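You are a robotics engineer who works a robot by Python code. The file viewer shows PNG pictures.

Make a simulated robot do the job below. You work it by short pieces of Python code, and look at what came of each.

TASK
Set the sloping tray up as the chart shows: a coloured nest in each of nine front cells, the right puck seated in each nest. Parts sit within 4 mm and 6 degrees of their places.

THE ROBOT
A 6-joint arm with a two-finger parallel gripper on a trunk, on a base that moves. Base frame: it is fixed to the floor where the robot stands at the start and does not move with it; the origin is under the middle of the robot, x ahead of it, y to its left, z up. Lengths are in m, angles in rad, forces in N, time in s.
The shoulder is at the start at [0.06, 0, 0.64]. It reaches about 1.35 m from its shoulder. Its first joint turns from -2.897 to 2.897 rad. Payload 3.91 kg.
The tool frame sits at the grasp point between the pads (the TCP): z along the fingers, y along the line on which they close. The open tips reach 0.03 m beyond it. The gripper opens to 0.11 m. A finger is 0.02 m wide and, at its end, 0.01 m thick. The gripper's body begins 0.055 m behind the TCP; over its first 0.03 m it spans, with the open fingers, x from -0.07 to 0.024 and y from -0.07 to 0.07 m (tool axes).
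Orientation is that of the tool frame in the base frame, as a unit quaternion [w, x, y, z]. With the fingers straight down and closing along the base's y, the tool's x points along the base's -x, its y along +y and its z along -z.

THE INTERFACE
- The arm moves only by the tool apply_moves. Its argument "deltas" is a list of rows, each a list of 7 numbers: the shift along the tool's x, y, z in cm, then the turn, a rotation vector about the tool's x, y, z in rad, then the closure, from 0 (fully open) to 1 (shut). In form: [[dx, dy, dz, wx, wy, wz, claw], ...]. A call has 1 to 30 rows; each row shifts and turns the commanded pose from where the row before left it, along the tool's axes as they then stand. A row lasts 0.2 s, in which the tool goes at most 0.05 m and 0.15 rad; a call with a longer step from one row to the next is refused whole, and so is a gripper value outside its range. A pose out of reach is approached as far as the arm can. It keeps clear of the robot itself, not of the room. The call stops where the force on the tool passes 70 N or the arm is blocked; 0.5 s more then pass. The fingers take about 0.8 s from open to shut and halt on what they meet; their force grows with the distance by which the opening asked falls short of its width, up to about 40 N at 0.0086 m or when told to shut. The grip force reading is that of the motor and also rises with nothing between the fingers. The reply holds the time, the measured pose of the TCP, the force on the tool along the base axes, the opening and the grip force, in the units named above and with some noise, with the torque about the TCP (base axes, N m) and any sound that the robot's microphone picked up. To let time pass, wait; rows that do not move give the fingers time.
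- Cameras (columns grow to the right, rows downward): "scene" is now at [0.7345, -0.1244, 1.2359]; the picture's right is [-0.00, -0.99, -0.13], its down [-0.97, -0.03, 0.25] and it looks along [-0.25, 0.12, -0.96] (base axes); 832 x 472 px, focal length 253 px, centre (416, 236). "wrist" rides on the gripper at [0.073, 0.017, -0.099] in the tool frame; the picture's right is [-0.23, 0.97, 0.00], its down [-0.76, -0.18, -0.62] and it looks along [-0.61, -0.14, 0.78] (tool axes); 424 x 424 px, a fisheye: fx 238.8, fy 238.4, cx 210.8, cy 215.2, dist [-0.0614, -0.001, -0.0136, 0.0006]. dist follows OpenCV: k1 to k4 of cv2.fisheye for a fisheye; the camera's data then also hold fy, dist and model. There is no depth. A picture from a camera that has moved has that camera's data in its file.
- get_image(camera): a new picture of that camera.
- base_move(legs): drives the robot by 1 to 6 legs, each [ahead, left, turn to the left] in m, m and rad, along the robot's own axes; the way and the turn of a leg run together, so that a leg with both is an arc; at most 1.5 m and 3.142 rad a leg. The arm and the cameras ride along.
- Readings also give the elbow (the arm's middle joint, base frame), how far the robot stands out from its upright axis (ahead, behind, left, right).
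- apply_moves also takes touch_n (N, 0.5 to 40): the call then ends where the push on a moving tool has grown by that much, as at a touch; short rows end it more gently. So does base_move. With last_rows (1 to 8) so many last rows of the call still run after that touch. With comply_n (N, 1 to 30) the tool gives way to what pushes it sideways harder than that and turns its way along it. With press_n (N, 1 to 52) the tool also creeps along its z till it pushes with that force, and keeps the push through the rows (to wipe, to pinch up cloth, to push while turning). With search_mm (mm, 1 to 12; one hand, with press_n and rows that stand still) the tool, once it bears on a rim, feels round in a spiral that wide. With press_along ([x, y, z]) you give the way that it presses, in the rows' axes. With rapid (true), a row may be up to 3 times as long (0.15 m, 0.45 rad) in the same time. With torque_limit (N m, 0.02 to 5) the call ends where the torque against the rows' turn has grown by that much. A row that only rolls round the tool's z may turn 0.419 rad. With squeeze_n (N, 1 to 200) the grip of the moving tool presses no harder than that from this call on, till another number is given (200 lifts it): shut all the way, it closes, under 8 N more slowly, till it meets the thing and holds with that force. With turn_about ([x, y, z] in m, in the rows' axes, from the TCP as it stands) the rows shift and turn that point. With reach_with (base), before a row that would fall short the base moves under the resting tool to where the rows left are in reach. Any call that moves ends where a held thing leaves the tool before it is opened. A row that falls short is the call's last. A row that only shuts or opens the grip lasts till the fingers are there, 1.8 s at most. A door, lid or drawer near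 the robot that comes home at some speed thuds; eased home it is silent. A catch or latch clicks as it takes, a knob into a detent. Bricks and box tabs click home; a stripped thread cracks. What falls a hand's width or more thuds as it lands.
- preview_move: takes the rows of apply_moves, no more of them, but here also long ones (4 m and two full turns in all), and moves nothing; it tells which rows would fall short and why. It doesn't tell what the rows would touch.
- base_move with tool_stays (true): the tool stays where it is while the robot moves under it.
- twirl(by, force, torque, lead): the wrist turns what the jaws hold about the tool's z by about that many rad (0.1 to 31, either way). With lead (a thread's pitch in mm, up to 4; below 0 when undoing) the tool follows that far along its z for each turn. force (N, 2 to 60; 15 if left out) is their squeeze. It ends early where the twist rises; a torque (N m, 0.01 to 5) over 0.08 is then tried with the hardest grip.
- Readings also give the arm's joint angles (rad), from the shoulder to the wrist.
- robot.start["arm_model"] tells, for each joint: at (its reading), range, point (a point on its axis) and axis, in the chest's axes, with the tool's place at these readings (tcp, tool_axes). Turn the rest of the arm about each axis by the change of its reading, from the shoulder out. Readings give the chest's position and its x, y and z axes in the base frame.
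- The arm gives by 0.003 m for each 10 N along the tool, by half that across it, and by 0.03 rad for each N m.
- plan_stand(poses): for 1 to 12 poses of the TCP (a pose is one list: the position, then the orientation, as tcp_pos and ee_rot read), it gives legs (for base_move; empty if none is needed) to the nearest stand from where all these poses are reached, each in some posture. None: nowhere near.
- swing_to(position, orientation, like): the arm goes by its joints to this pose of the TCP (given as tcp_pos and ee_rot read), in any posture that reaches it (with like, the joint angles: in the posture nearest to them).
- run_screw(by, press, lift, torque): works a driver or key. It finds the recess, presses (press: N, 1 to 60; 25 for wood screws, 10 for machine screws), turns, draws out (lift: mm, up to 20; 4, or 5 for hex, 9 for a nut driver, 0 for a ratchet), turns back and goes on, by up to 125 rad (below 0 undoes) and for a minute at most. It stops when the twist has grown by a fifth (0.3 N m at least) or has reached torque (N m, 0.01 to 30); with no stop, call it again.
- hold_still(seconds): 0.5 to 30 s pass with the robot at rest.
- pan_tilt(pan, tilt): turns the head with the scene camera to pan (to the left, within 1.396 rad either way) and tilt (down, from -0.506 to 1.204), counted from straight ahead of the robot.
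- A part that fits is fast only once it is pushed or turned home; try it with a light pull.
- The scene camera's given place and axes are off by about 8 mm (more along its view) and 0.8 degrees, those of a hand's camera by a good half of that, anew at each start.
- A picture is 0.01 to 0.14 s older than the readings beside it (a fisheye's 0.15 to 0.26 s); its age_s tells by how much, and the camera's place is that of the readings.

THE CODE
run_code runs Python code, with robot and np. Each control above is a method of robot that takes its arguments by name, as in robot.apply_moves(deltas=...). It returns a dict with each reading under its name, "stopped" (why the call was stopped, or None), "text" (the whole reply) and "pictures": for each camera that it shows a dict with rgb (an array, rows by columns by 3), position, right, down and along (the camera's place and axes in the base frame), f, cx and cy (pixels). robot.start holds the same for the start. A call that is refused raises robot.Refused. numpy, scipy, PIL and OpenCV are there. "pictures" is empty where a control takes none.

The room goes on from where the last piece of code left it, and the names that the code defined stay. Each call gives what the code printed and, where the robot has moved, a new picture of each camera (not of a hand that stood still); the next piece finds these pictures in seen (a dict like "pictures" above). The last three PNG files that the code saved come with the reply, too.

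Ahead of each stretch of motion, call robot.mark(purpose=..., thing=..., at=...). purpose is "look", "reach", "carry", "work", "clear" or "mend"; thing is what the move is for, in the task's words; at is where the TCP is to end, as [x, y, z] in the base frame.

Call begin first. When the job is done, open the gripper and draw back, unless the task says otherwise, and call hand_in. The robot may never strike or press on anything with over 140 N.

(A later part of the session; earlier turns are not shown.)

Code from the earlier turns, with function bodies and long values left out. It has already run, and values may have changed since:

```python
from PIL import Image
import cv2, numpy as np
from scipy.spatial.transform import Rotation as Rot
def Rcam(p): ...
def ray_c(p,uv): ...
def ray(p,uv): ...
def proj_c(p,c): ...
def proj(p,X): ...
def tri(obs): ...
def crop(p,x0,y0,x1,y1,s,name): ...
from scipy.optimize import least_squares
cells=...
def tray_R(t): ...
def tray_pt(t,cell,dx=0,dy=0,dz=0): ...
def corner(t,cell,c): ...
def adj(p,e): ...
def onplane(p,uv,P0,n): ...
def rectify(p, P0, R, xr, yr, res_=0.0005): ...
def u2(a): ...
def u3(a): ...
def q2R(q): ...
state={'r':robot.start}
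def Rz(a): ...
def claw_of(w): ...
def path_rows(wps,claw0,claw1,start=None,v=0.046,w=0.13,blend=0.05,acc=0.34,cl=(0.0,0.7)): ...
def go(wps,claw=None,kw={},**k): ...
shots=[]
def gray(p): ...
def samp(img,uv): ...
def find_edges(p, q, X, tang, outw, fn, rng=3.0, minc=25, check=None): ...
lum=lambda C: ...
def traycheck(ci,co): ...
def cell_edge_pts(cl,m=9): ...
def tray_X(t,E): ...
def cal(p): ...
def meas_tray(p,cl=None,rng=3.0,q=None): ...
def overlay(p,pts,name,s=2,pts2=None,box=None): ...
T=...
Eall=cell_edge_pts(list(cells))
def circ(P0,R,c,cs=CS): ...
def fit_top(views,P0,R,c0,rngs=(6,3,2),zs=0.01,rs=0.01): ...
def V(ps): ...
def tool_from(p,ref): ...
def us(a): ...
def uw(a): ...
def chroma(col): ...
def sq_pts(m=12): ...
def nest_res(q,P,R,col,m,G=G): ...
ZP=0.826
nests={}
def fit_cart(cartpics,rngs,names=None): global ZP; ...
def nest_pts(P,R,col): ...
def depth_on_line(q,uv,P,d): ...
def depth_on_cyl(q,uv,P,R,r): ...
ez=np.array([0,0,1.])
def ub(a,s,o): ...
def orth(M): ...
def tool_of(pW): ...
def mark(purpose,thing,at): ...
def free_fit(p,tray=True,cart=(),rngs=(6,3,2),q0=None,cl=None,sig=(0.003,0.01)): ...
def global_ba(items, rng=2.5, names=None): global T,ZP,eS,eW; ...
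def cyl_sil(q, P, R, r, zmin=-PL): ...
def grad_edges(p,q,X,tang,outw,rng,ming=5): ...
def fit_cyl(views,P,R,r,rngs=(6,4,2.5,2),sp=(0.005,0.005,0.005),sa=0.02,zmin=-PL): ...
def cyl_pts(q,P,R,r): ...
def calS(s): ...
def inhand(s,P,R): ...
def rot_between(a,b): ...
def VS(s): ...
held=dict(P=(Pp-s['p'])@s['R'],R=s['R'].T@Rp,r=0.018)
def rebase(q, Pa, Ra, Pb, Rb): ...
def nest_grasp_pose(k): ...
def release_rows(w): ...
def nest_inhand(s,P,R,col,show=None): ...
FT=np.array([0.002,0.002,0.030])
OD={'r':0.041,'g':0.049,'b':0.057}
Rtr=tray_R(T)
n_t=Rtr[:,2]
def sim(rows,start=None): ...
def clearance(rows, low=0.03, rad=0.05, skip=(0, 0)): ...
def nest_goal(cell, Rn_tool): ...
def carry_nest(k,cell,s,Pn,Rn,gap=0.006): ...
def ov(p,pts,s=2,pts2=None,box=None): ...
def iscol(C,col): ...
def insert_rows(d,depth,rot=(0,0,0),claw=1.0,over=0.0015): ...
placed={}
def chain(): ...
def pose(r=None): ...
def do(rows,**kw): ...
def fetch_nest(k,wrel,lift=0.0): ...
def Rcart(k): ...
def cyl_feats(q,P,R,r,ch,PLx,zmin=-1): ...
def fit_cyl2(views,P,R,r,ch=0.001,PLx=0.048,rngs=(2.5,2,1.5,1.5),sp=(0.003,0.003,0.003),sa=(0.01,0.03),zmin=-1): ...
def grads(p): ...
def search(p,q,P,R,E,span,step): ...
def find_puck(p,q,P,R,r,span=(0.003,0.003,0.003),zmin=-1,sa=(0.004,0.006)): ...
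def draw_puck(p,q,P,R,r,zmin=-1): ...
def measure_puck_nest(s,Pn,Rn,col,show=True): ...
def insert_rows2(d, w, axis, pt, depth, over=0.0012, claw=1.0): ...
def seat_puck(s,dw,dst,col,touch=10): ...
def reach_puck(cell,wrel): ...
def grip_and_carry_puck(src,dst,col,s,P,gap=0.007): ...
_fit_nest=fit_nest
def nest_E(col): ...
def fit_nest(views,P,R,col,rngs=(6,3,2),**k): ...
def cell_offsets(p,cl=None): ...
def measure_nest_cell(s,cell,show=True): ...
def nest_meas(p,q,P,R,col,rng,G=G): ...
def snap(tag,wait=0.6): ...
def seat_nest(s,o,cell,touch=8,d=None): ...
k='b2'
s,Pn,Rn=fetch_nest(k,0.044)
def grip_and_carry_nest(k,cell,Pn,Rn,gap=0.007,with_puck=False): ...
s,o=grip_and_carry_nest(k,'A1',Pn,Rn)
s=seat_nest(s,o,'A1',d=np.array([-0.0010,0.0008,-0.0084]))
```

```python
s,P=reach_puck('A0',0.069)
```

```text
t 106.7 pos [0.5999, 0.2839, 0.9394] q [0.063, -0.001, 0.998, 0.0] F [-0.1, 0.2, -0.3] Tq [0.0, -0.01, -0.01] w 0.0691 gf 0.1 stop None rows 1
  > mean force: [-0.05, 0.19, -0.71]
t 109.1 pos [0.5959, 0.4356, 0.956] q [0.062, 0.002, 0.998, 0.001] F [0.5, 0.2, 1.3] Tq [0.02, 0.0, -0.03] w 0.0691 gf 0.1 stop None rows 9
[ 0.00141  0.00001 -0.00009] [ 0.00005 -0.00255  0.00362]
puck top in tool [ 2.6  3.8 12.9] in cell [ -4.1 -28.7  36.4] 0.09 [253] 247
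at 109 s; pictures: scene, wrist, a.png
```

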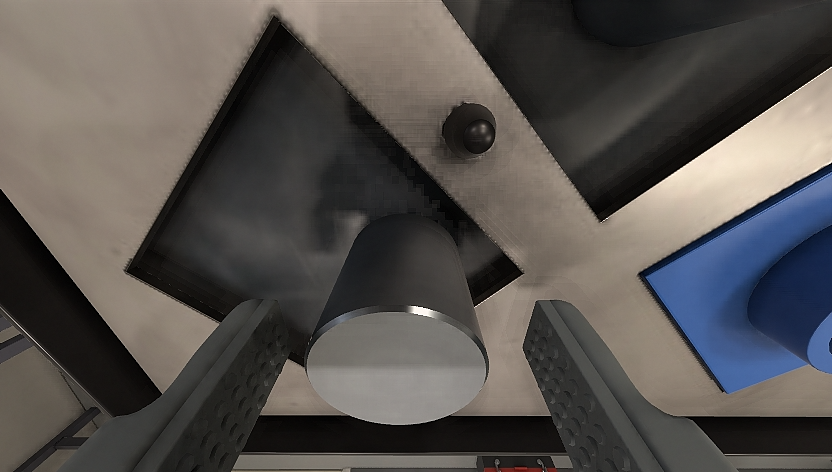

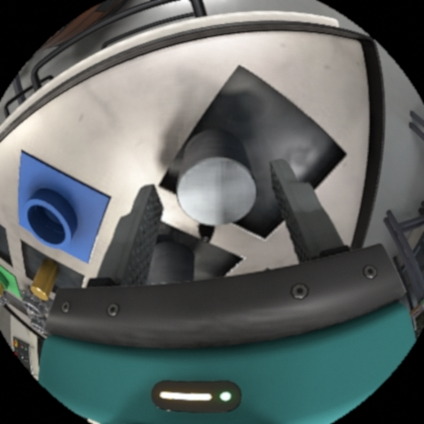

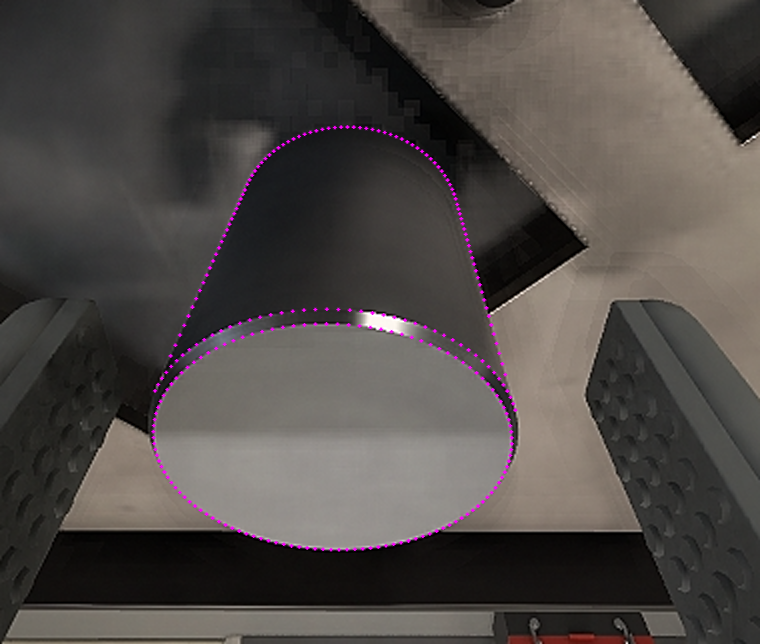

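```python
s,dw=grip_and_carry_puck('A0','A1','b',s,P)
```

```text
t 110.1 pos [0.594, 0.439, 0.9561] q [0.06, 0.002, 0.998, -0.003] F [-1.3, -1.9, 1.3] Tq [0.02, -0.02, -0.05] w 0.0442 gf 40.3 stop None rows 2
held [ 2.1  1.7 13.3] [ 0.00056 -0.00457 -0.99999] 0.09 [248] 241
t 112.5 pos [0.5953, 0.2861, 0.9946] q [0.059, 0.001, 0.998, -0.002] F [-0.2, 0.1, -5.8] Tq [0.03, 0.01, -0.01] w 0.0442 gf 39.3 stop None rows 9
[0.00049 0.00069 0.0007 ] [0.00501 0.00118 0.00443]
nest [0.60284 0.28642 0.90875] 0.13 [(35, 20)] W diff [-0.06  0.95 -0.4 ] 0.12 [(33, 22)]
bottom rel bore (tool axes, mm) [-0.58  1.23 -7.3 ] turn [-0.0043  0.0044 -0.    ] 0.09 [251] 244 top in hand [ 2.1  1.7 13.3] [ 0.001 -0.005]
nest in cell [ 0.  -0.3  2.3] [0.34 0.03 0.08]
at 112 s; pictures: scene, wrist, a.png
```

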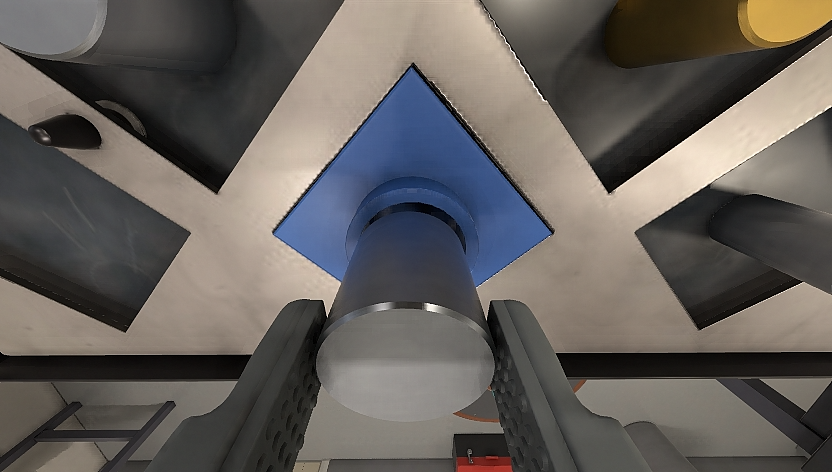

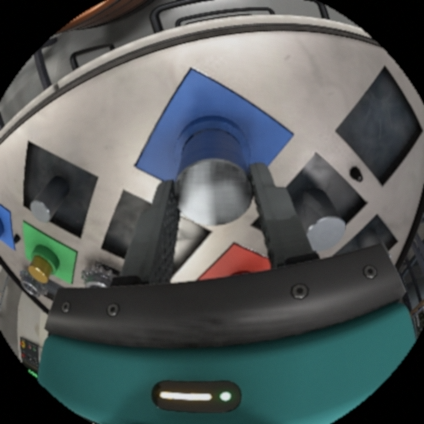

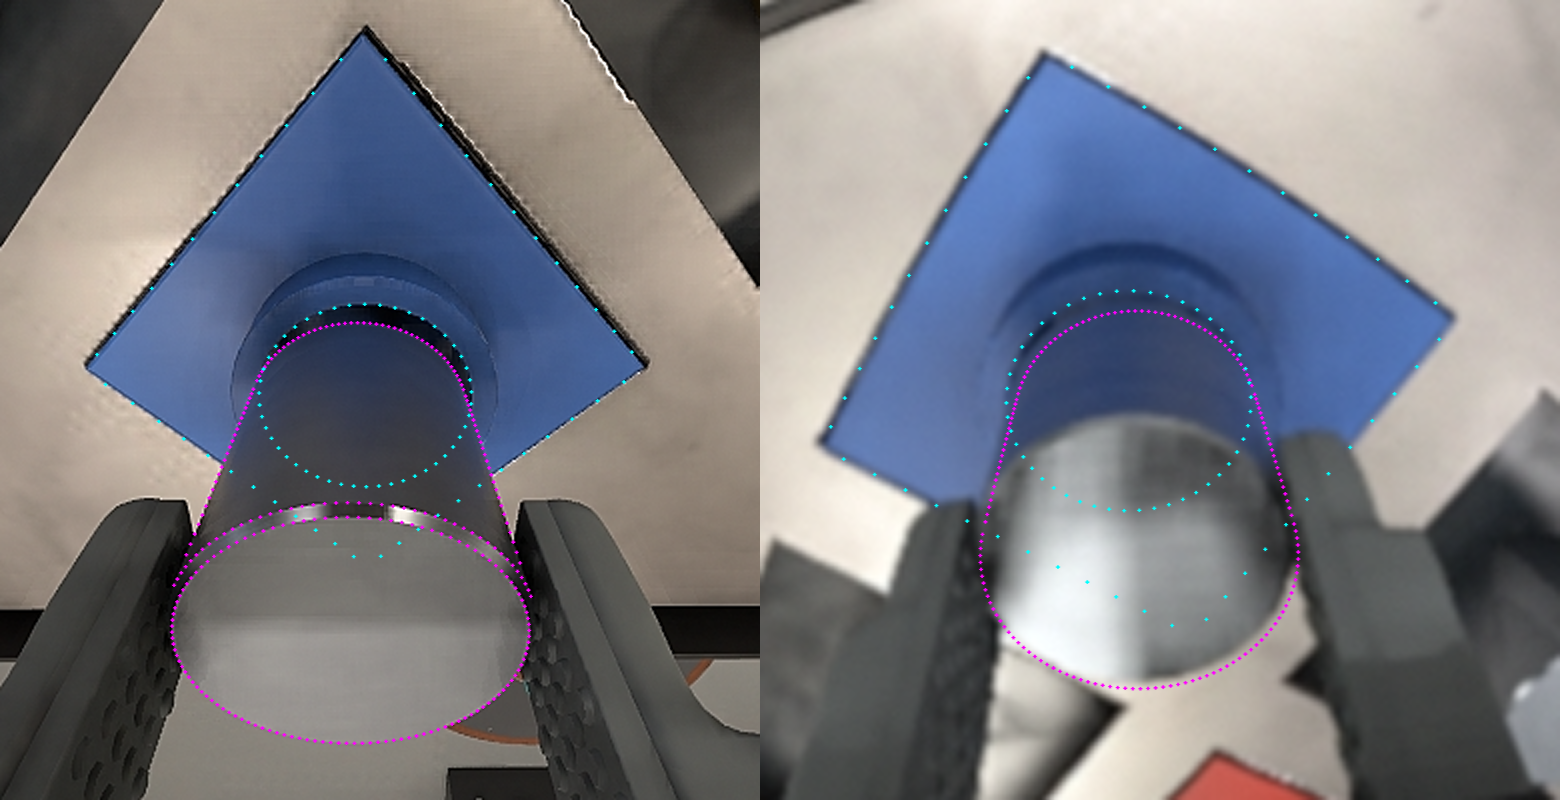

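```python
s=seat_puck(s,dw,'A1','b',touch=12)
```

```text
t 114.8 pos [0.5981, 0.2847, 0.9626] q [0.06, 0.001, 0.998, -0.002] F [-0.5, 1.0, 1.2] Tq [0.03, 0.01, -0.02] w 0.0442 gf 39.4 stop None rows 11
moved [ 0.7 -1.9 33.3] wanted [ 0.6 -1.2 34.8]
puck top in cell [ 0.1 -1.  42.4] [-0.002 -0.001  1.   ] 0.09 [208] 206
at 115 s; pictures: scene, wrist
```

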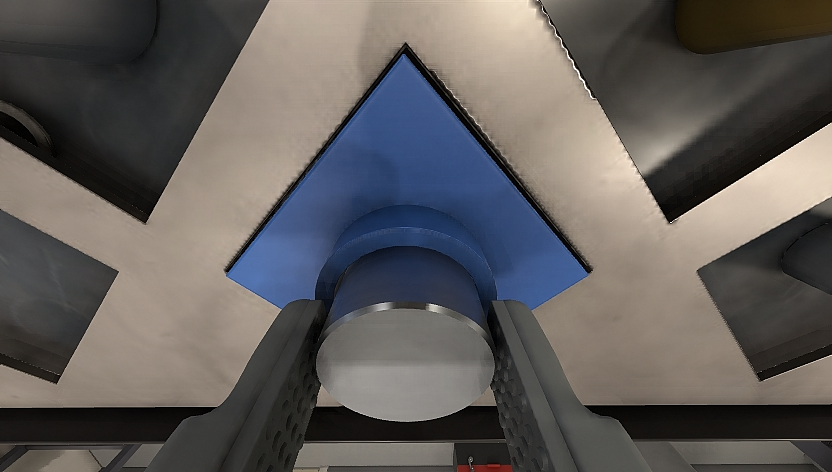

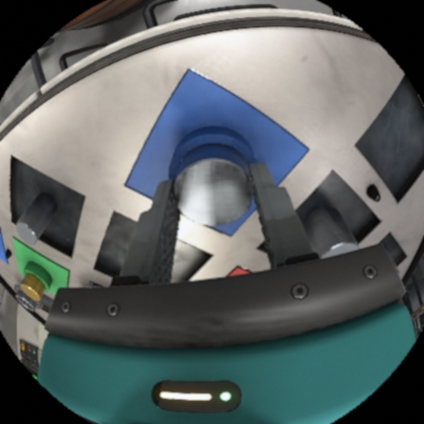

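```python
k='r2';s,Pn,Rn=fetch_nest(k,0.060)
```

```text
24 clear (0.035, 0.134)
t 116.2 pos [0.5984, 0.2838, 0.9628] q [0.059, 0.001, 0.998, -0.002] F [0.8, 0.7, 0.1] Tq [-0.01, 0.03, -0.02] w 0.0601 gf 0.1 stop None rows 1
  > mean force: [-0.03, -0.05, -1.94]
t 122.2 pos [0.3074, -0.5561, 0.8489] q [-0.001, 0.352, 0.936, 0.002] F [0.1, 0.2, 0.2] Tq [0.0, -0.02, 0.01] w 0.0608 gf 0.1 stop None rows 24
[-0.00033 -0.00108 -0.00228] [-0.00189  0.0038  -0.00291]
nest in tool [ 2.8  2.9 30.6] 0.3 [(39, 48)]
at 122 s; pictures: scene, wrist
```

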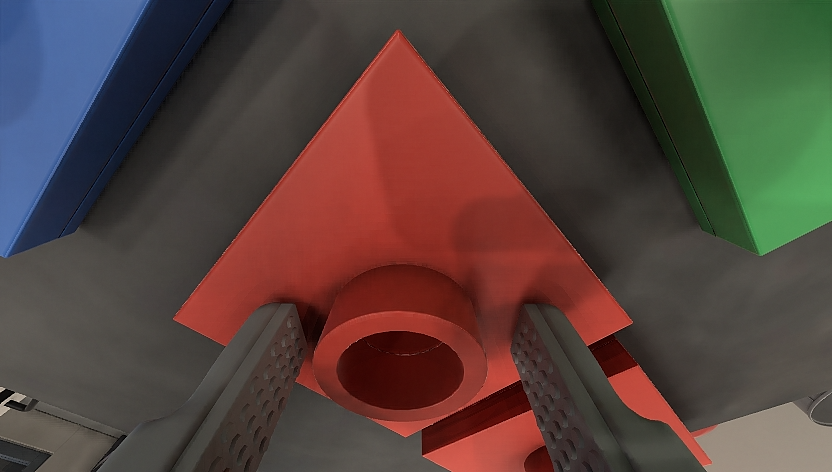

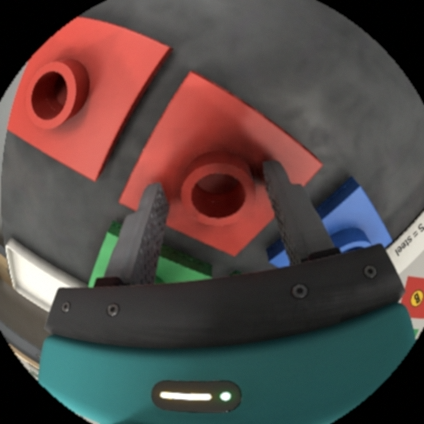

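```python
s,o=grip_and_carry_nest(k,'A0',Pn,Rn)
```

```text
t 123.1 pos [0.3076, -0.5564, 0.8492] q [-0.001, 0.352, 0.936, 0.003] F [0.8, 1.8, 1.7] Tq [0.0, 0.11, -0.05] w 0.041 gf 39.7 stop None rows 1
  > mean force: [0.1, 0.09, 0.32]
held [ 1.6  1.8 31.2] [-0.00456  0.00164 -0.99999] 0.25 [(37, 48)]
28 clear (0.035, 0.141)
t 129.9 pos [0.5975, 0.467, 0.9583] q [0.062, -0.001, 0.998, -0.001] F [0.6, -0.6, -2.3] Tq [0.0, 0.0, -0.02] w 0.041 gf 39.7 stop None rows 28
[ 0.00045 -0.00078  0.00009] [0.00379 0.0022  0.00264]
S cam [-0.2 -0.7  0.1  0.  -0.1 -0.1] 0.05 10 | bottom rel cell mouth [-1.05 -0.88 -6.87] turn needed [-0.0028 -0.0024 -0.0021] 0.26 [(37, 48)] in hand [ 0.9  1.9 31.4]
W [-1.05 -0.88 -6.87] 0 0.0 0.2 [(40, 48)]
at 130 s; pictures: scene, wrist, S.png, W.png
```

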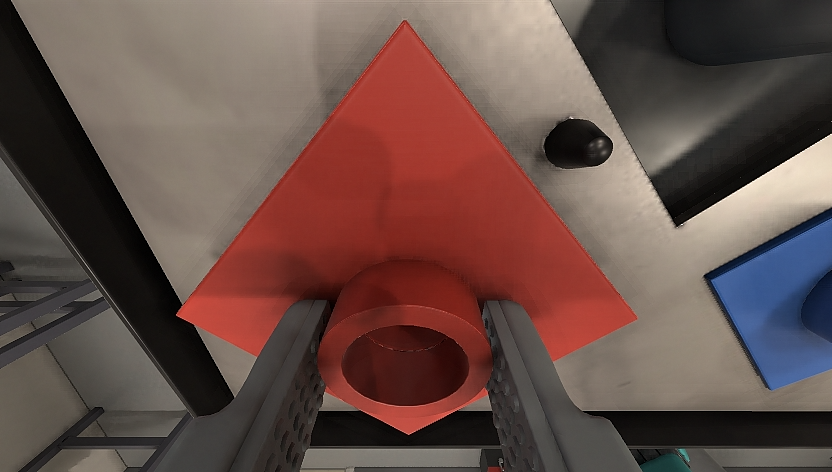

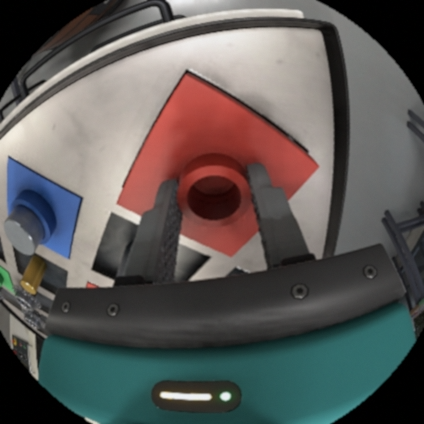

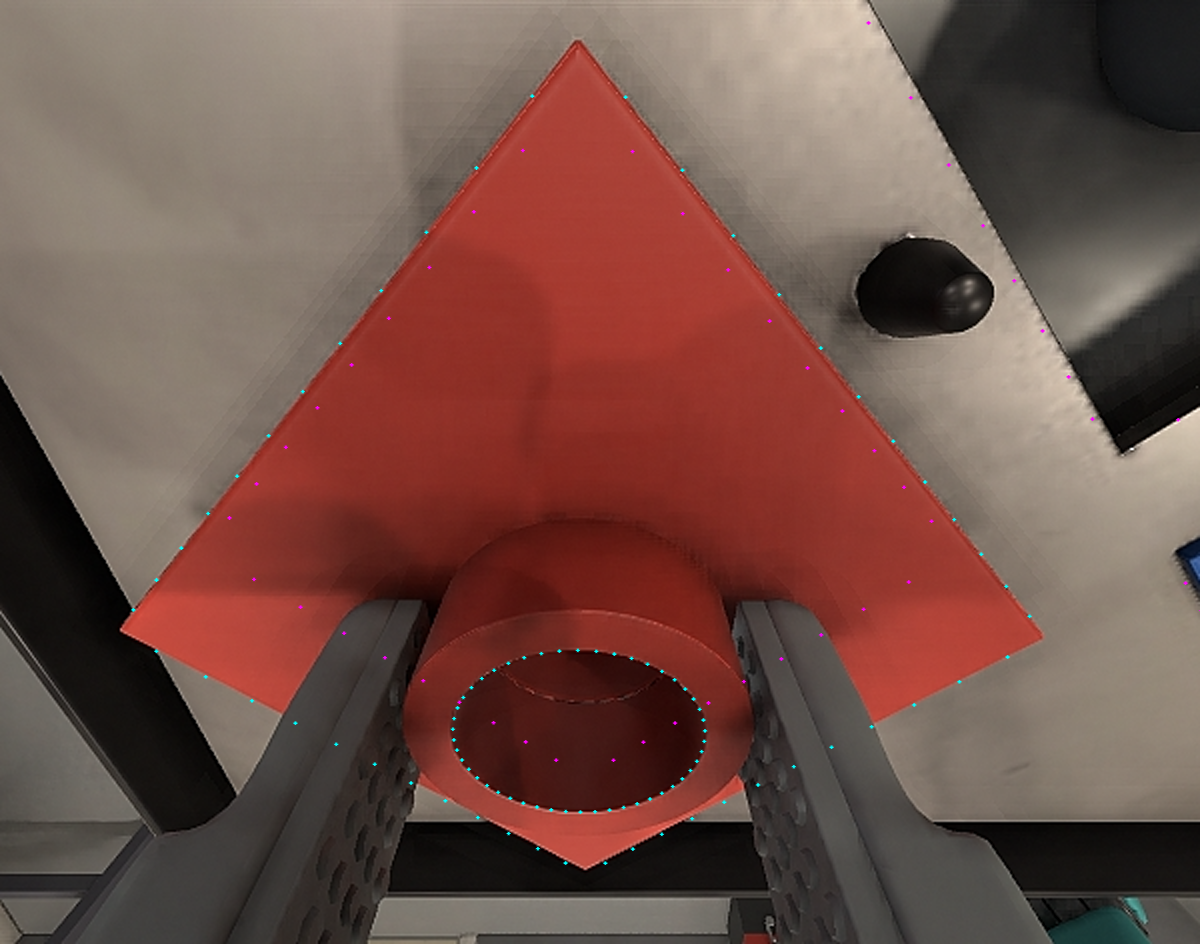

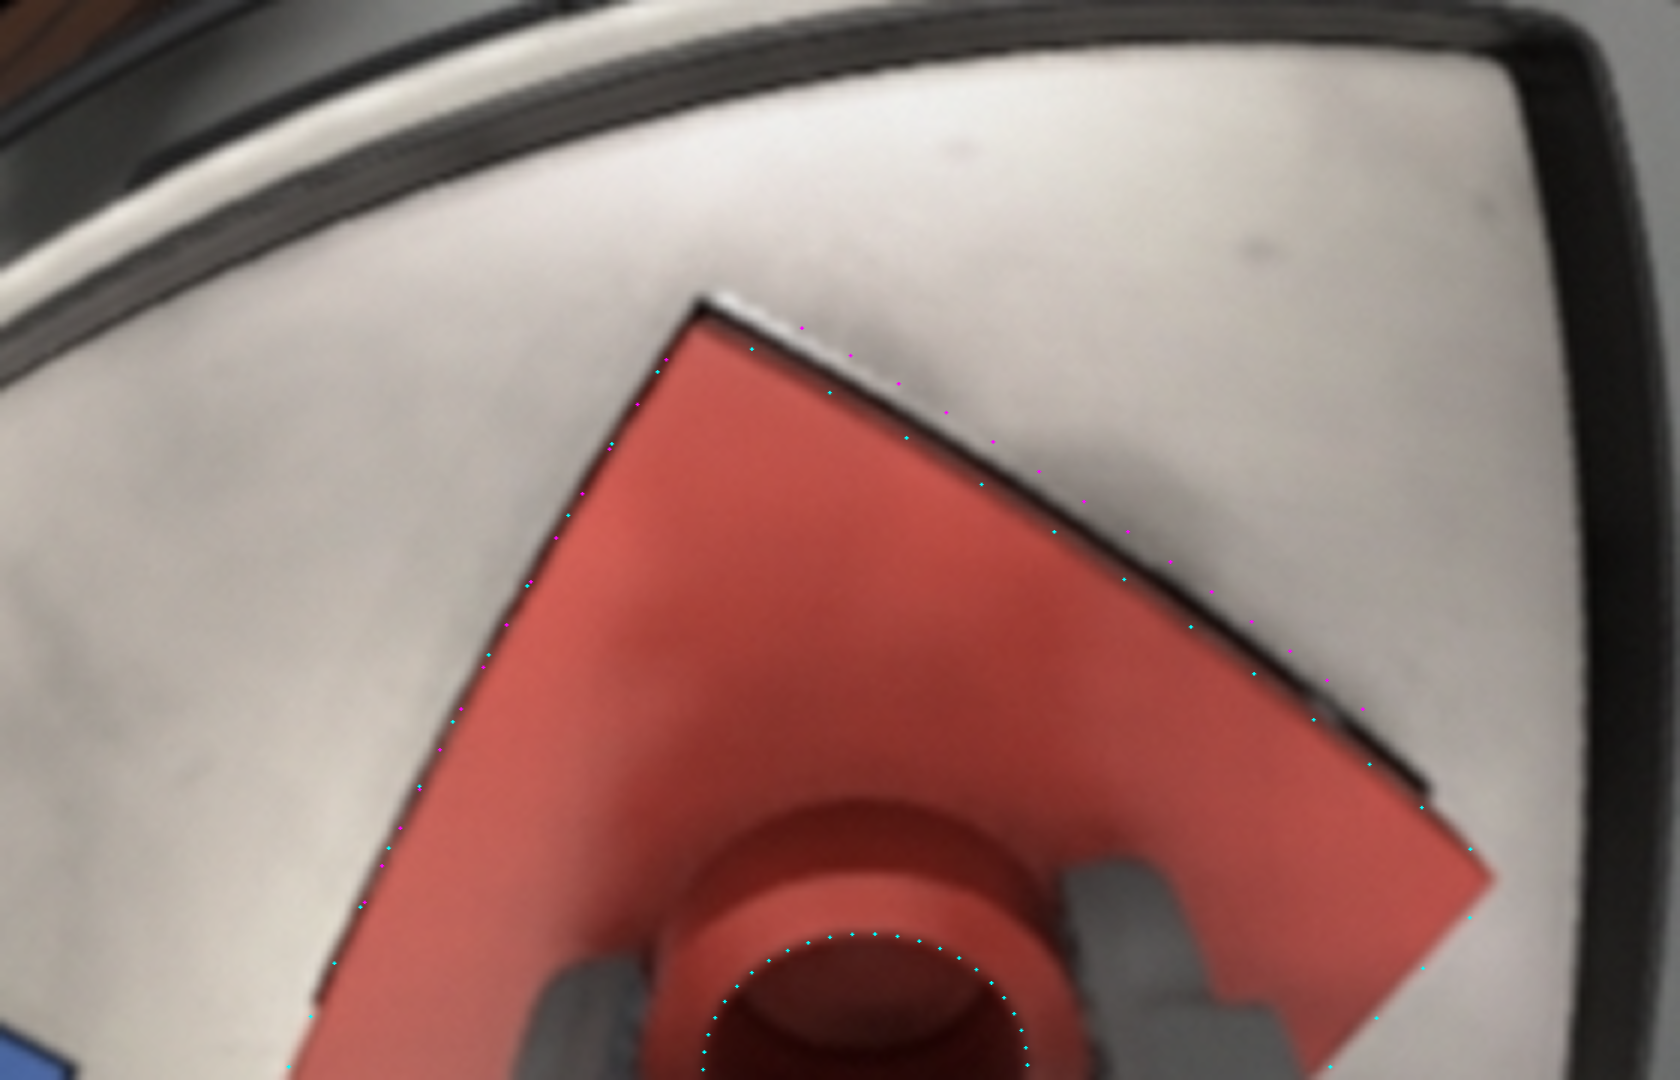

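```python
def measure_nest_cell(s,cell,show=True):
    out=[];others=[c for c in cells if c!=cell and c not in placed]
    q0=cal(s['S']);E=cell_edge_pts(others);X=tray_X(T,E);uv=proj(q0,X);cz=(X-q0['position'])@q0['along']
    m_=(cz>0.02)&(uv[:,0]>10)&(uv[:,0]<822)&(uv[:,1]>10)&(uv[:,1]<462)&(np.linalg.norm(X-tray_pt(T,cell),axis=1)<0.25)
    Es=np.c_[(X-T[:3])@Rtr,E[:,4:6],0*E[:,0],E[:,6:8],0*E[:,0]][m_]
    sh=search(s['S'],q0,T[:3],Rtr,Es,(0.002,0.003,0.0008),0.0002)-T[:3];q0=dict(q0);q0['position']=q0['position']-sh
    q,e,m,n=free_fit(s['S'],True,(),rngs=(3,2),sig=(0.0005,0.0007),cl=others,q0=q0)
    dq=q['position']-cal(s['S'])['position']
    P,R,m2,n2=fit_nest([(s['S'],q)],s['p']+dq+s['R']@held['P'],s['R']@held['R'],held['col'],rngs=(12,6,2.5,2),sp=(0.001,0.001,0.001),sa=(0.004,0.004,0.005))
    Rg=nest_goal(cell,held['R']);d=(P-R[:,2]*0.015-tray_pt(T,cell))@s['R'];w=Rot.from_matrix(Rg@R.T).as_rotvec()@s['R']
    print('S cam',np.round(dq*1000,1),round(m,2),n,'| bottom rel cell mouth',np.round(d*1000,2),'turn needed',np.round(w,4),round(m2,2),n2,'in hand',np.round((P-dq-s['p'])@s['R']*1000,1));out.append((d,w))
    if show: Image.fromarray(ov(s['S'],proj(q,tray_X(T,Eall)),2,proj(q,nest_pts(P,R,held['col'])),(0,0,832,472))).save('S.png')
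    qw=cal(s['W']);P2,R2,m2,n2=_fit_nest([(s['W'],qw)],P,R,held['col'],rngs=(7,3,2),sp=(0.003,0.003,0.002),sa=(0.001,0.001,0.002))
    q1=rebase(qw,P2,R2,P,R);x=np.zeros(2)
    E=cell_edge_pts([cell],15);X=tray_X(T,E);keep=(np.c_[E[:,6:8],0*E[:,0]]@Rtr.T)@s['R'][:,0]>0.3;E=E[keep];X=X[keep];z=np.zeros((len(E),1))
    for rng in(4,2,2):
        uv,n_,ok=find_edges(s['W'],q1,X+s['R']@np.r_[x,0],np.c_[E[:,4:6],z]@Rtr.T,np.c_[E[:,6:8],z]@Rtr.T,lambda C:C.min(-1),rng,30,lambda ci,co:(np.ptp(co,axis=-1)<50)&(co.mean(-1)>95))
        f=least_squares(lambda x:np.r_[(((proj(q1,X[ok]+s['R']@np.r_[x,0])-uv[ok])*n_[ok]).sum(1))/0.4,x/0.002],x,loss='cauchy',x_scale=0.001);x=f.x
    d2=d-np.r_[x,0];print('W',np.round(d2*1000,2),ok.sum(),round(np.median(abs(f.fun))*.4,2),round(m2,2),n2);out.append((d2,w))
    if show: Image.fromarray(ov(s['W'],proj(q1,X+s['R']@np.r_[x,0]),5,proj(q1,nest_pts(P,R,held['col'])),(100,50,340,230))).save('W.png')
    return out
hs=dict(held)
for tag,cell,col in(('above A1','A1','b'),('in A1','A1','b'),('above C1','C1','r'),('in C1','C1','r')):
    sh=[x for x in shots if x['tag']==tag][0];held['col']=col;pl=dict(placed);placed.clear();placed.update({c:0 for c in('A3','B2')+(('C1',) if cell=='A1' else ())})
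    print(tag);measure_nest_cell(sh,cell,False);placed.clear();placed.update(pl)
held.update(hs)
print('now');o=measure_nest_cell(s,'A0')
```

```text
above A1
S cam [ 0.3  0.9 -0.1] 0.13 55 | bottom rel cell mouth [-1.18  0.62 -8.43] turn needed [0.0039 0.0001 0.0012] 0.16 [(28, 40)] in hand [ 1.5  1.7 31.7]
W [-0.43  1.11 -8.43] 30 0.1 0.16 [(41, 44)]
in A1
S cam [ 0.4  0.9 -0.2] 0.18 38 | bottom rel cell mouth [ 0.03  0.38 12.8 ] turn needed [-0.0004 -0.0067  0.002 ] 0.18 [(28, 41)] in hand [ 1.7  1.7 31.5]
W [ 0.7  -0.19 12.8 ] 30 0.09 0.15 [(41, 44)]
above C1
S cam [-0.1  0.8 -0.1] 0.13 97 | bottom rel cell mouth [-0.76  1.16 -8.04] turn needed [-0.0008  0.0042 -0.0045] 0.23 [(40, 48)] in hand [ 1.9  1.8 31.7]
W [-0.33  2.23 -8.04] 30 0.13 0.24 [(40, 47)]
in C1
S cam [-0.   0.8 -0.4] 0.13 55 | bottom rel cell mouth [-0.08  0.26 13.02] turn needed [ 0.0001 -0.0024  0.0052] 0.32 [(40, 48)] in hand [ 2.   1.8 31.8]
W [ 0.34  0.03 13.02] 30 0.16 0.14 [(40, 48)]
now
S cam [0.5 2.6 1.1] 0.02 16 | bottom rel cell mouth [-1.15  1.56 -8.41] turn needed [-0.0029 -0.0024 -0.0021] 0.27 [(37, 48)] in hand [ 1.5  1.7 30.9]
W [-0.22  1.29 -8.41] 30 0.12 0.21 [(40, 48)]
at 130 s; pictures: S.png, W.png
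```

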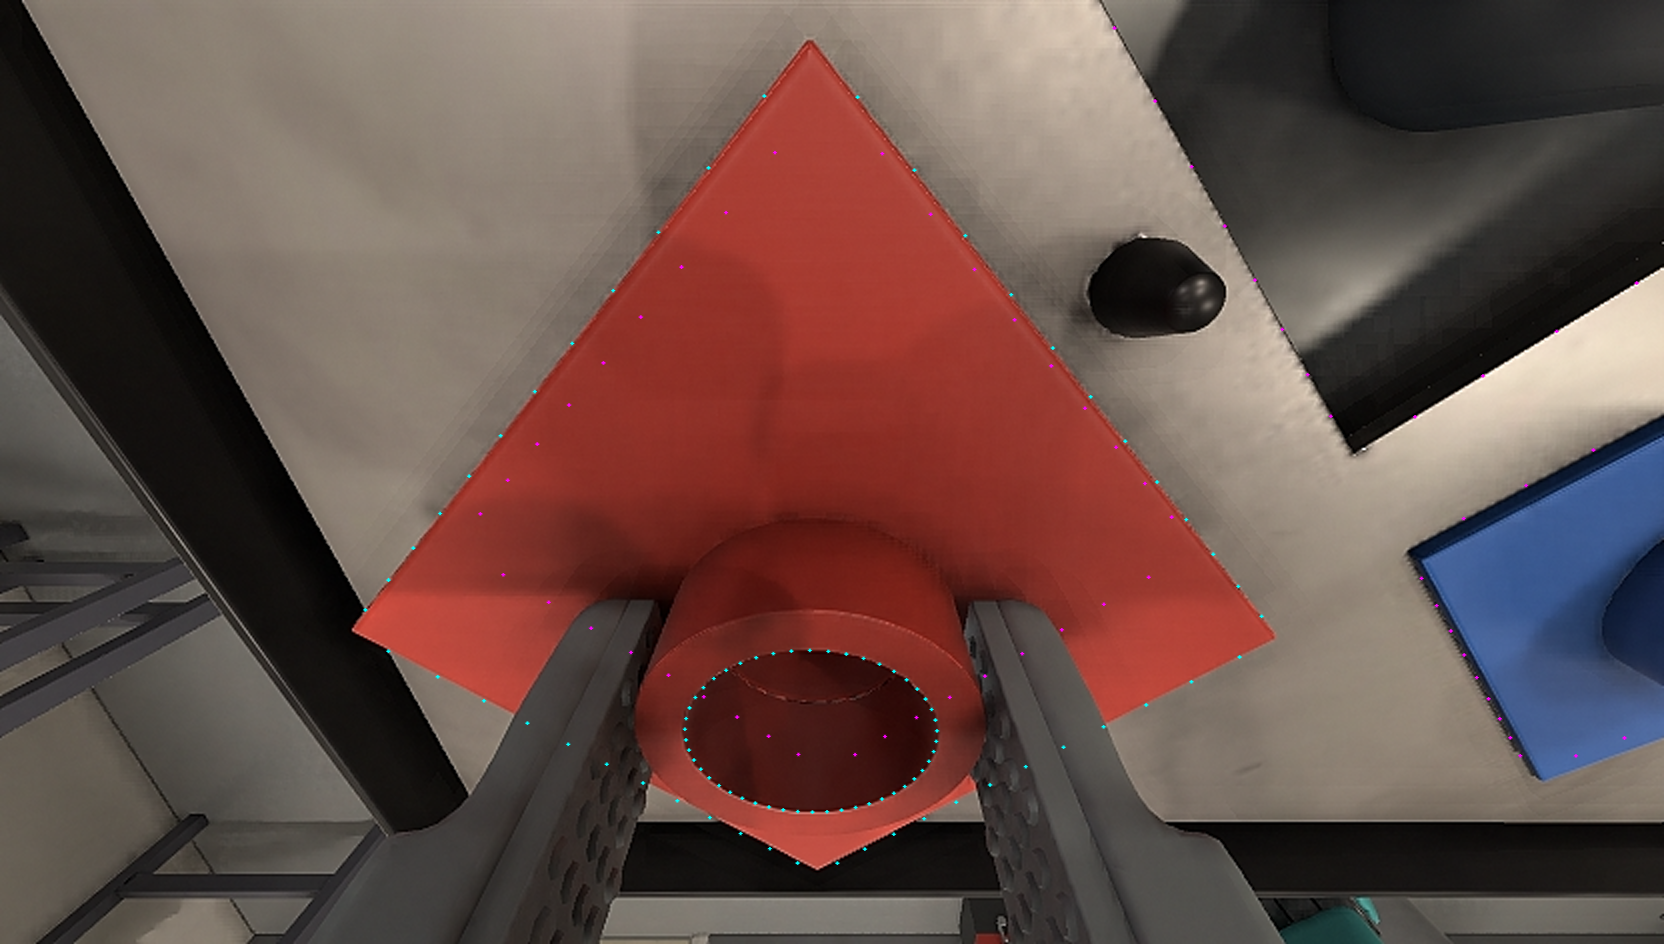

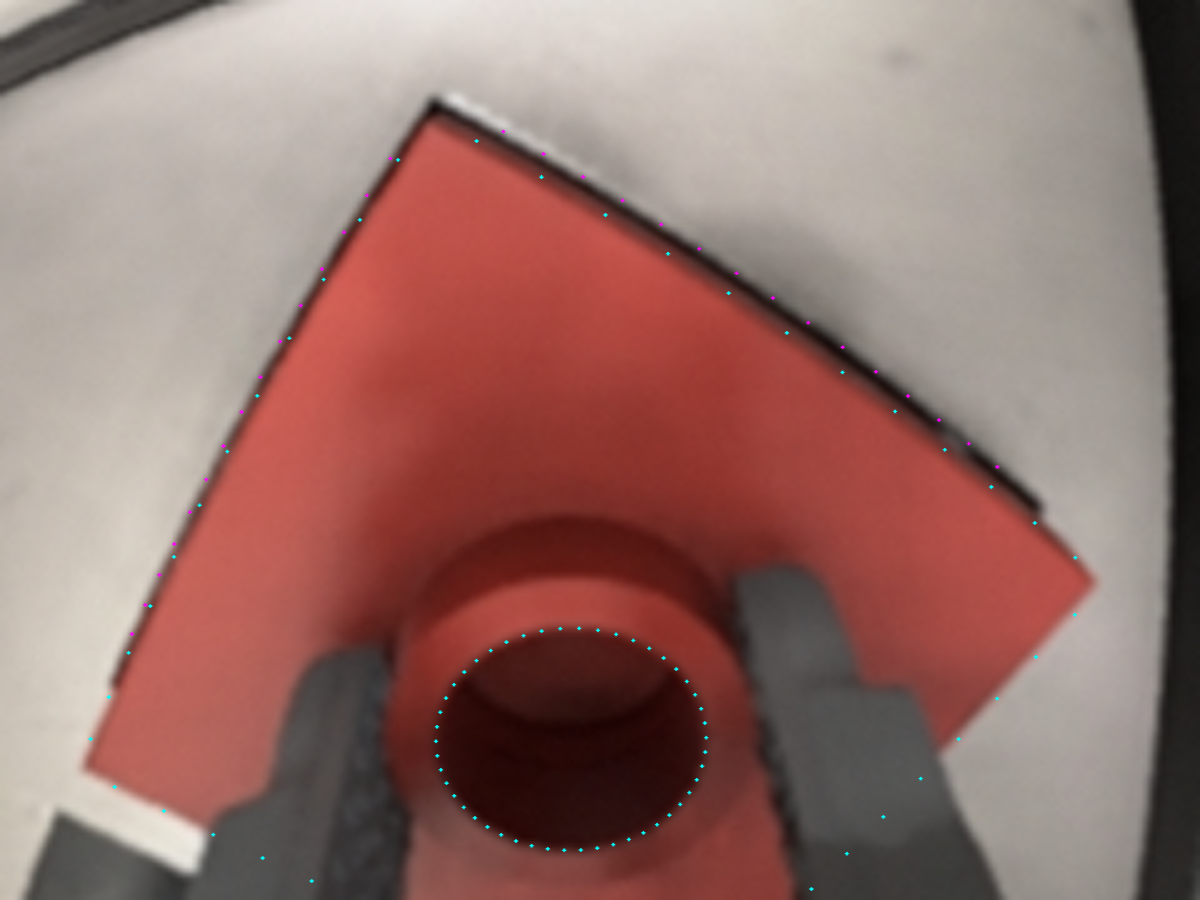

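```python
s=seat_nest(s,o,'A0',d=np.array([-0.0009,0.0007,-0.0076]))
```

```text
t 131.7 pos [0.6014, 0.4649, 0.9397] q [0.063, -0.002, 0.998, 0.004] F [-2.2, 1.7, 3.0] Tq [-0.2, 0.08, 0.0] w 0.041 gf 39.9 stop None rows 8
moved [ 0.3 -1.3 19.8] wanted [ 0.9 -0.7 20.6]
S cam [0.6 2.8 1.1] 0.04 12 | bottom rel cell mouth [-0.99  0.96 11.47] turn needed [ 0.0056 -0.0025 -0.0038] 0.23 [(39, 48)] in hand [ 1.5  1.8 30.9]
W [ 0.1  -0.53 11.47] 30 0.12 0.2 [(40, 48)]
IN [0.00103 0.00103]
at 132 s; pictures: scene, wrist
```

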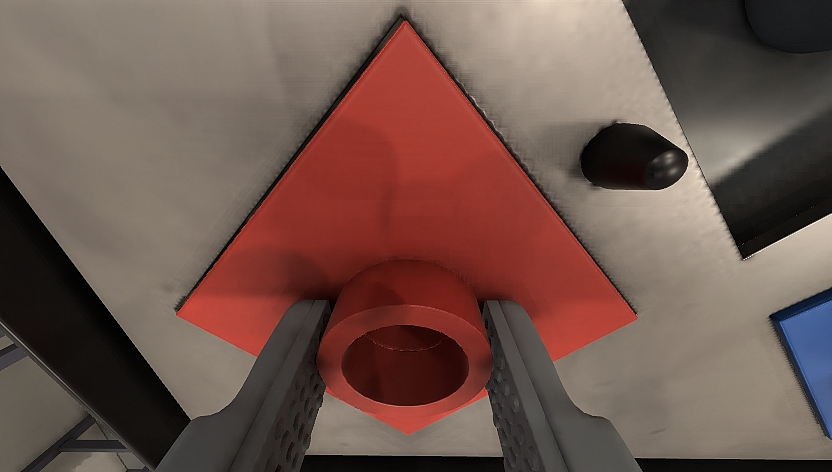

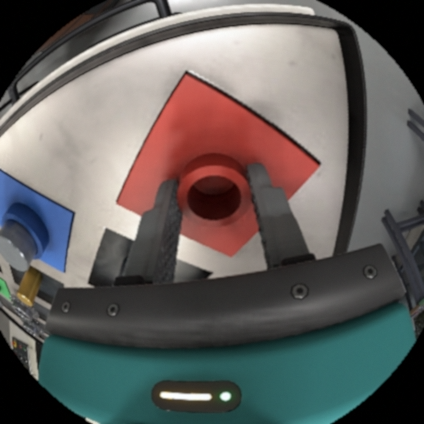

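```python
placed['A0']=np.array([0.0004,-0.0018])
s,P=reach_puck('B1',0.053)
```

```text
t 132.7 pos [0.6015, 0.4647, 0.94] q [0.061, 0.0, 0.998, 0.006] F [-0.5, 0.3, -0.2] Tq [0.0, -0.01, -0.03] w 0.0532 gf 0.0 stop None rows 1
  > mean force: [0.24, 0.42, -0.55]
t 135.7 pos [0.6855, 0.1921, 0.9663] q [0.064, -0.001, 0.998, 0.002] F [0.8, 1.1, -0.8] Tq [-0.04, -0.01, 0.01] w 0.0532 gf 0.0 stop None rows 13
[ 0.00231 -0.00124  0.00094] [-0.00321 -0.00555 -0.0009 ]
puck top in tool [ 2.8  3.4 13.3] in cell [-4.4 -0.5 36.8] 0.14 [262] 251
at 136 s; pictures: scene, wrist, a.png
```

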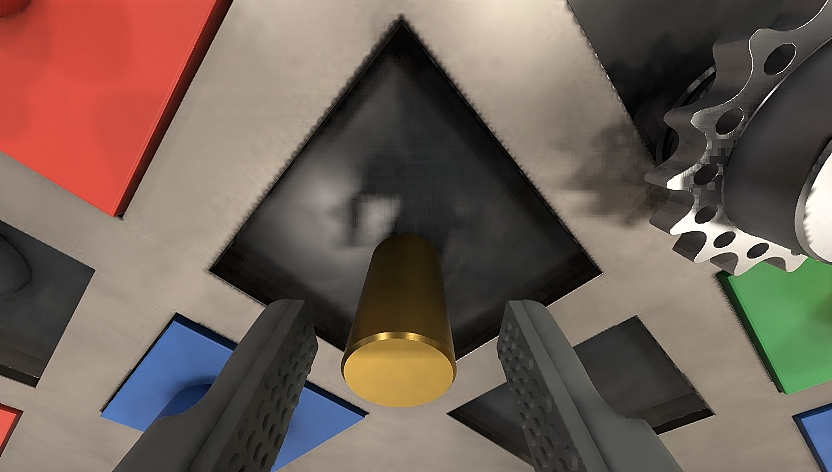

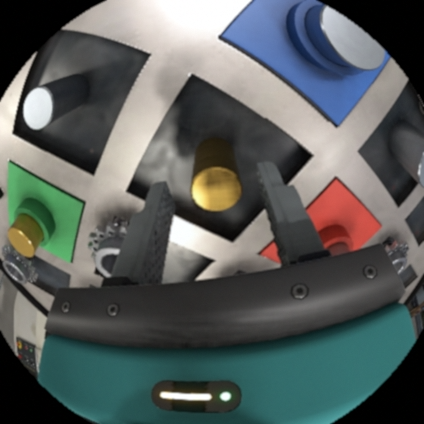

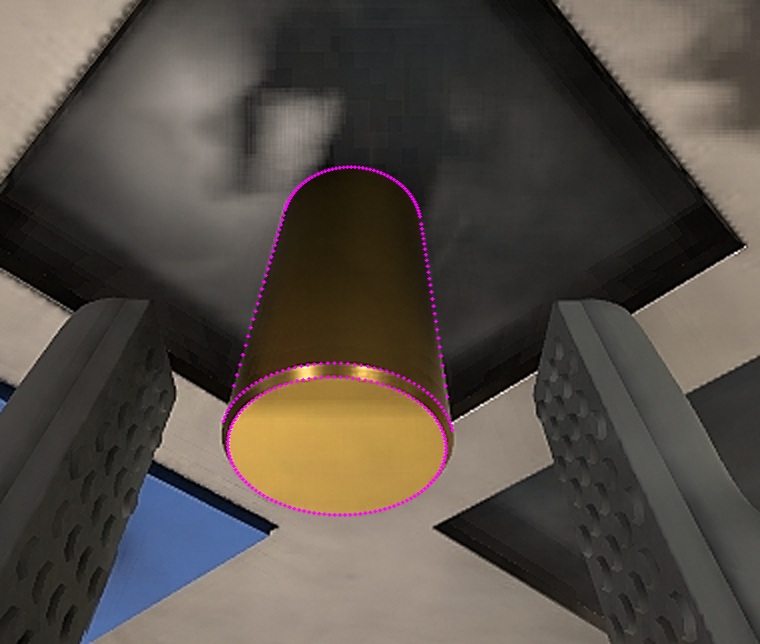

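```python
s,dw=grip_and_carry_puck('B1','A0','r',s,P)
```

```text
t 136.7 pos [0.6825, 0.1955, 0.9668] q [0.063, -0.001, 0.998, -0.002] F [0.3, -1.2, 1.1] Tq [-0.12, -0.01, 0.0] w 0.0281 gf 39.6 stop None rows 2
held [ 2.   1.6 13. ] [-0.00632 -0.01289 -0.9999 ] 0.16 [259] 239
t 139.4 pos [0.5952, 0.4645, 0.9946] q [0.063, 0.0, 0.998, 0.0] F [-0.4, 0.6, -3.0] Tq [0.0, 0.01, 0.0] w 0.0281 gf 40.1 stop None rows 11
[-0.00012 -0.00109  0.00052] [-0.00009 -0.0042  -0.0013 ]
nest [0.6032  0.46716 0.90843] 0.1 [(39, 26)] W diff [ 0.13  0.31 -1.48] 0.1 [(37, 15)]
bottom rel bore (tool axes, mm) [ 0.08 -0.54 -7.59] turn [ 0.0152 -0.0003 -0.0001] 0.1 [261] 253 top in hand [ 2.   1.6 13.1] [-0.007 -0.013]
nest in cell [ 0.3 -1.8  1.9] [ 0.01  0.21 -0.15]
at 139 s; pictures: scene, wrist, a.png
```

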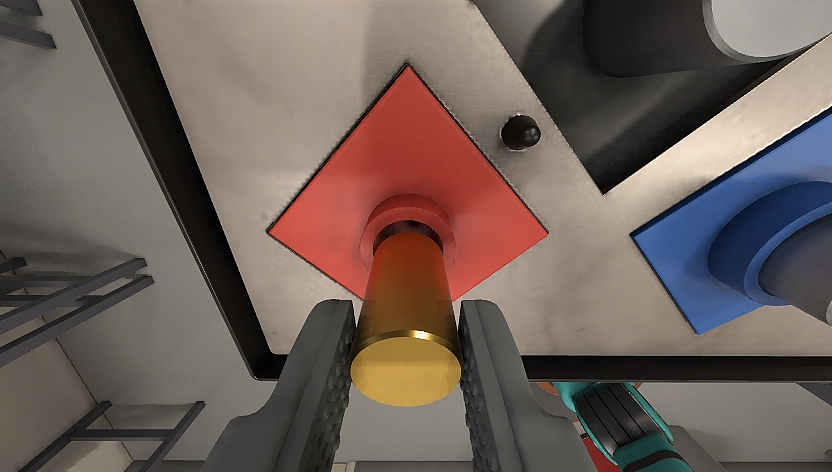

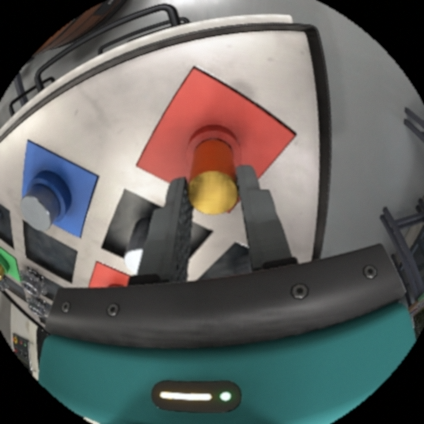

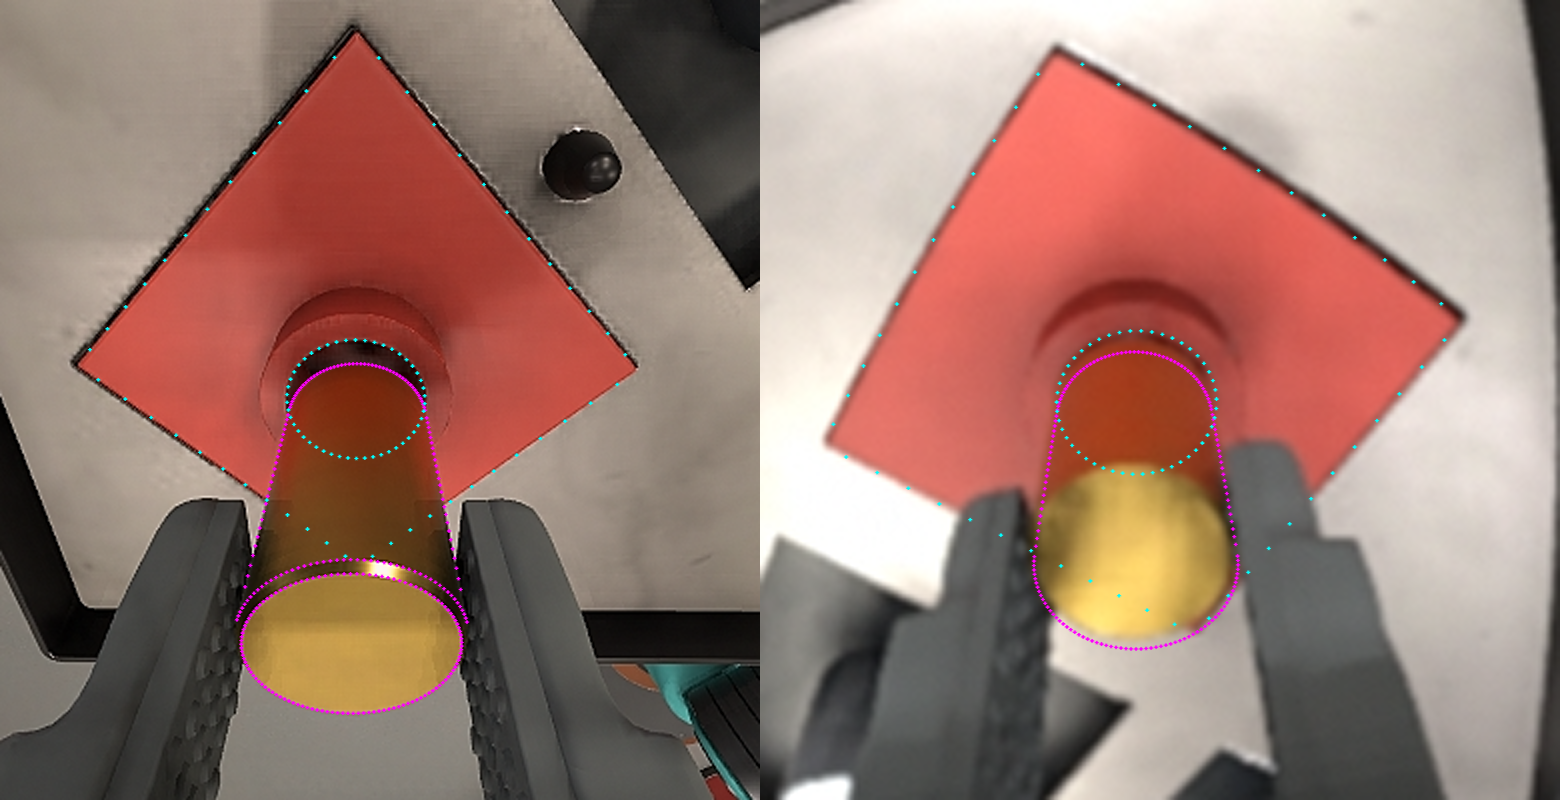

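```python
s=seat_puck(s,dw,'A0','r',touch=10)
```

```text
t 141.8 pos [0.5995, 0.4668, 0.9618] q [0.063, -0.001, 0.998, -0.004] F [0.6, 1.2, 4.6] Tq [-0.01, -0.02, 0.0] w 0.0281 gf 39.9 stop None rows 11
moved [-0.9  1.5 32.8] wanted [-0.1  0.5 35.1]
puck top in cell [ 1.7 -1.8 42.9] [-0.003 -0.002  1.   ] 0.11 [210] 192
at 142 s; pictures: scene, wrist
```

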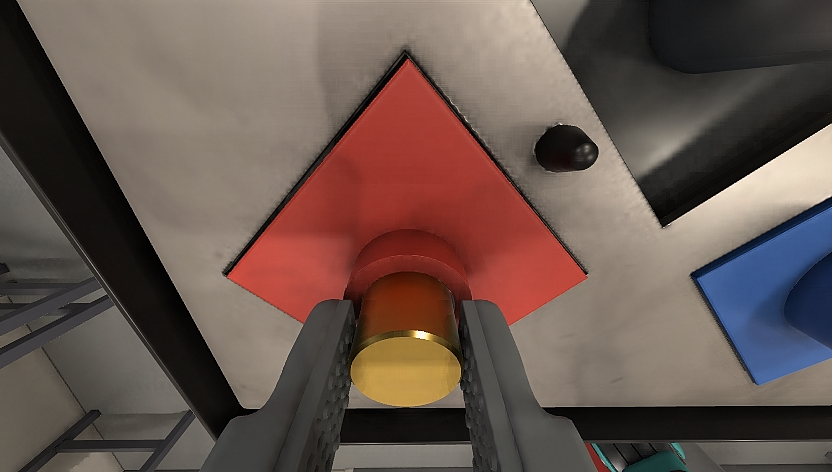

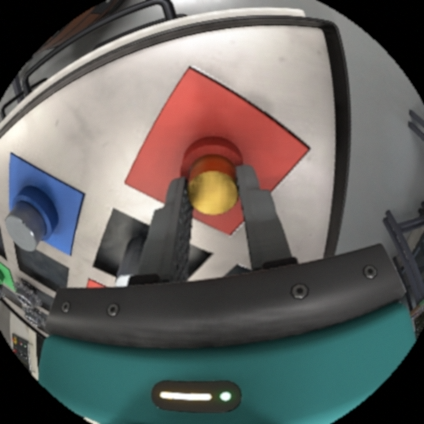

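```python
def nest_grasp_pose(k):
    Rc=Rcart(k);return np.r_[nests[k][:2],ZP+0.004]-Rc@FT,Rc
k='r3';s,Pn,Rn=fetch_nest(k,0.044)
```

```text
28 clear (0.036, 0.235)
t 142.8 pos [0.5996, 0.4667, 0.9613] q [0.062, -0.001, 0.998, -0.005] F [-0.9, 0.5, -0.5] Tq [-0.01, 0.03, -0.01] w 0.0445 gf 0.1 stop None rows 1
  > mean force: [-0.43, 0.24, -0.36]
t 149.5 pos [0.1907, -0.555, 0.8521] q [0.001, 0.372, 0.928, 0.002] F [-0.9, 0.5, -0.2] Tq [0.01, 0.02, 0.0] w 0.061 gf 0.1 stop None rows 28
[ 0.00111 -0.00164 -0.00009] [-0.00367  0.00018 -0.00353]
nest in tool [ 4.6  2.3 33.8] 0.29 [(40, 48)]
at 149 s; pictures: scene, wrist
```

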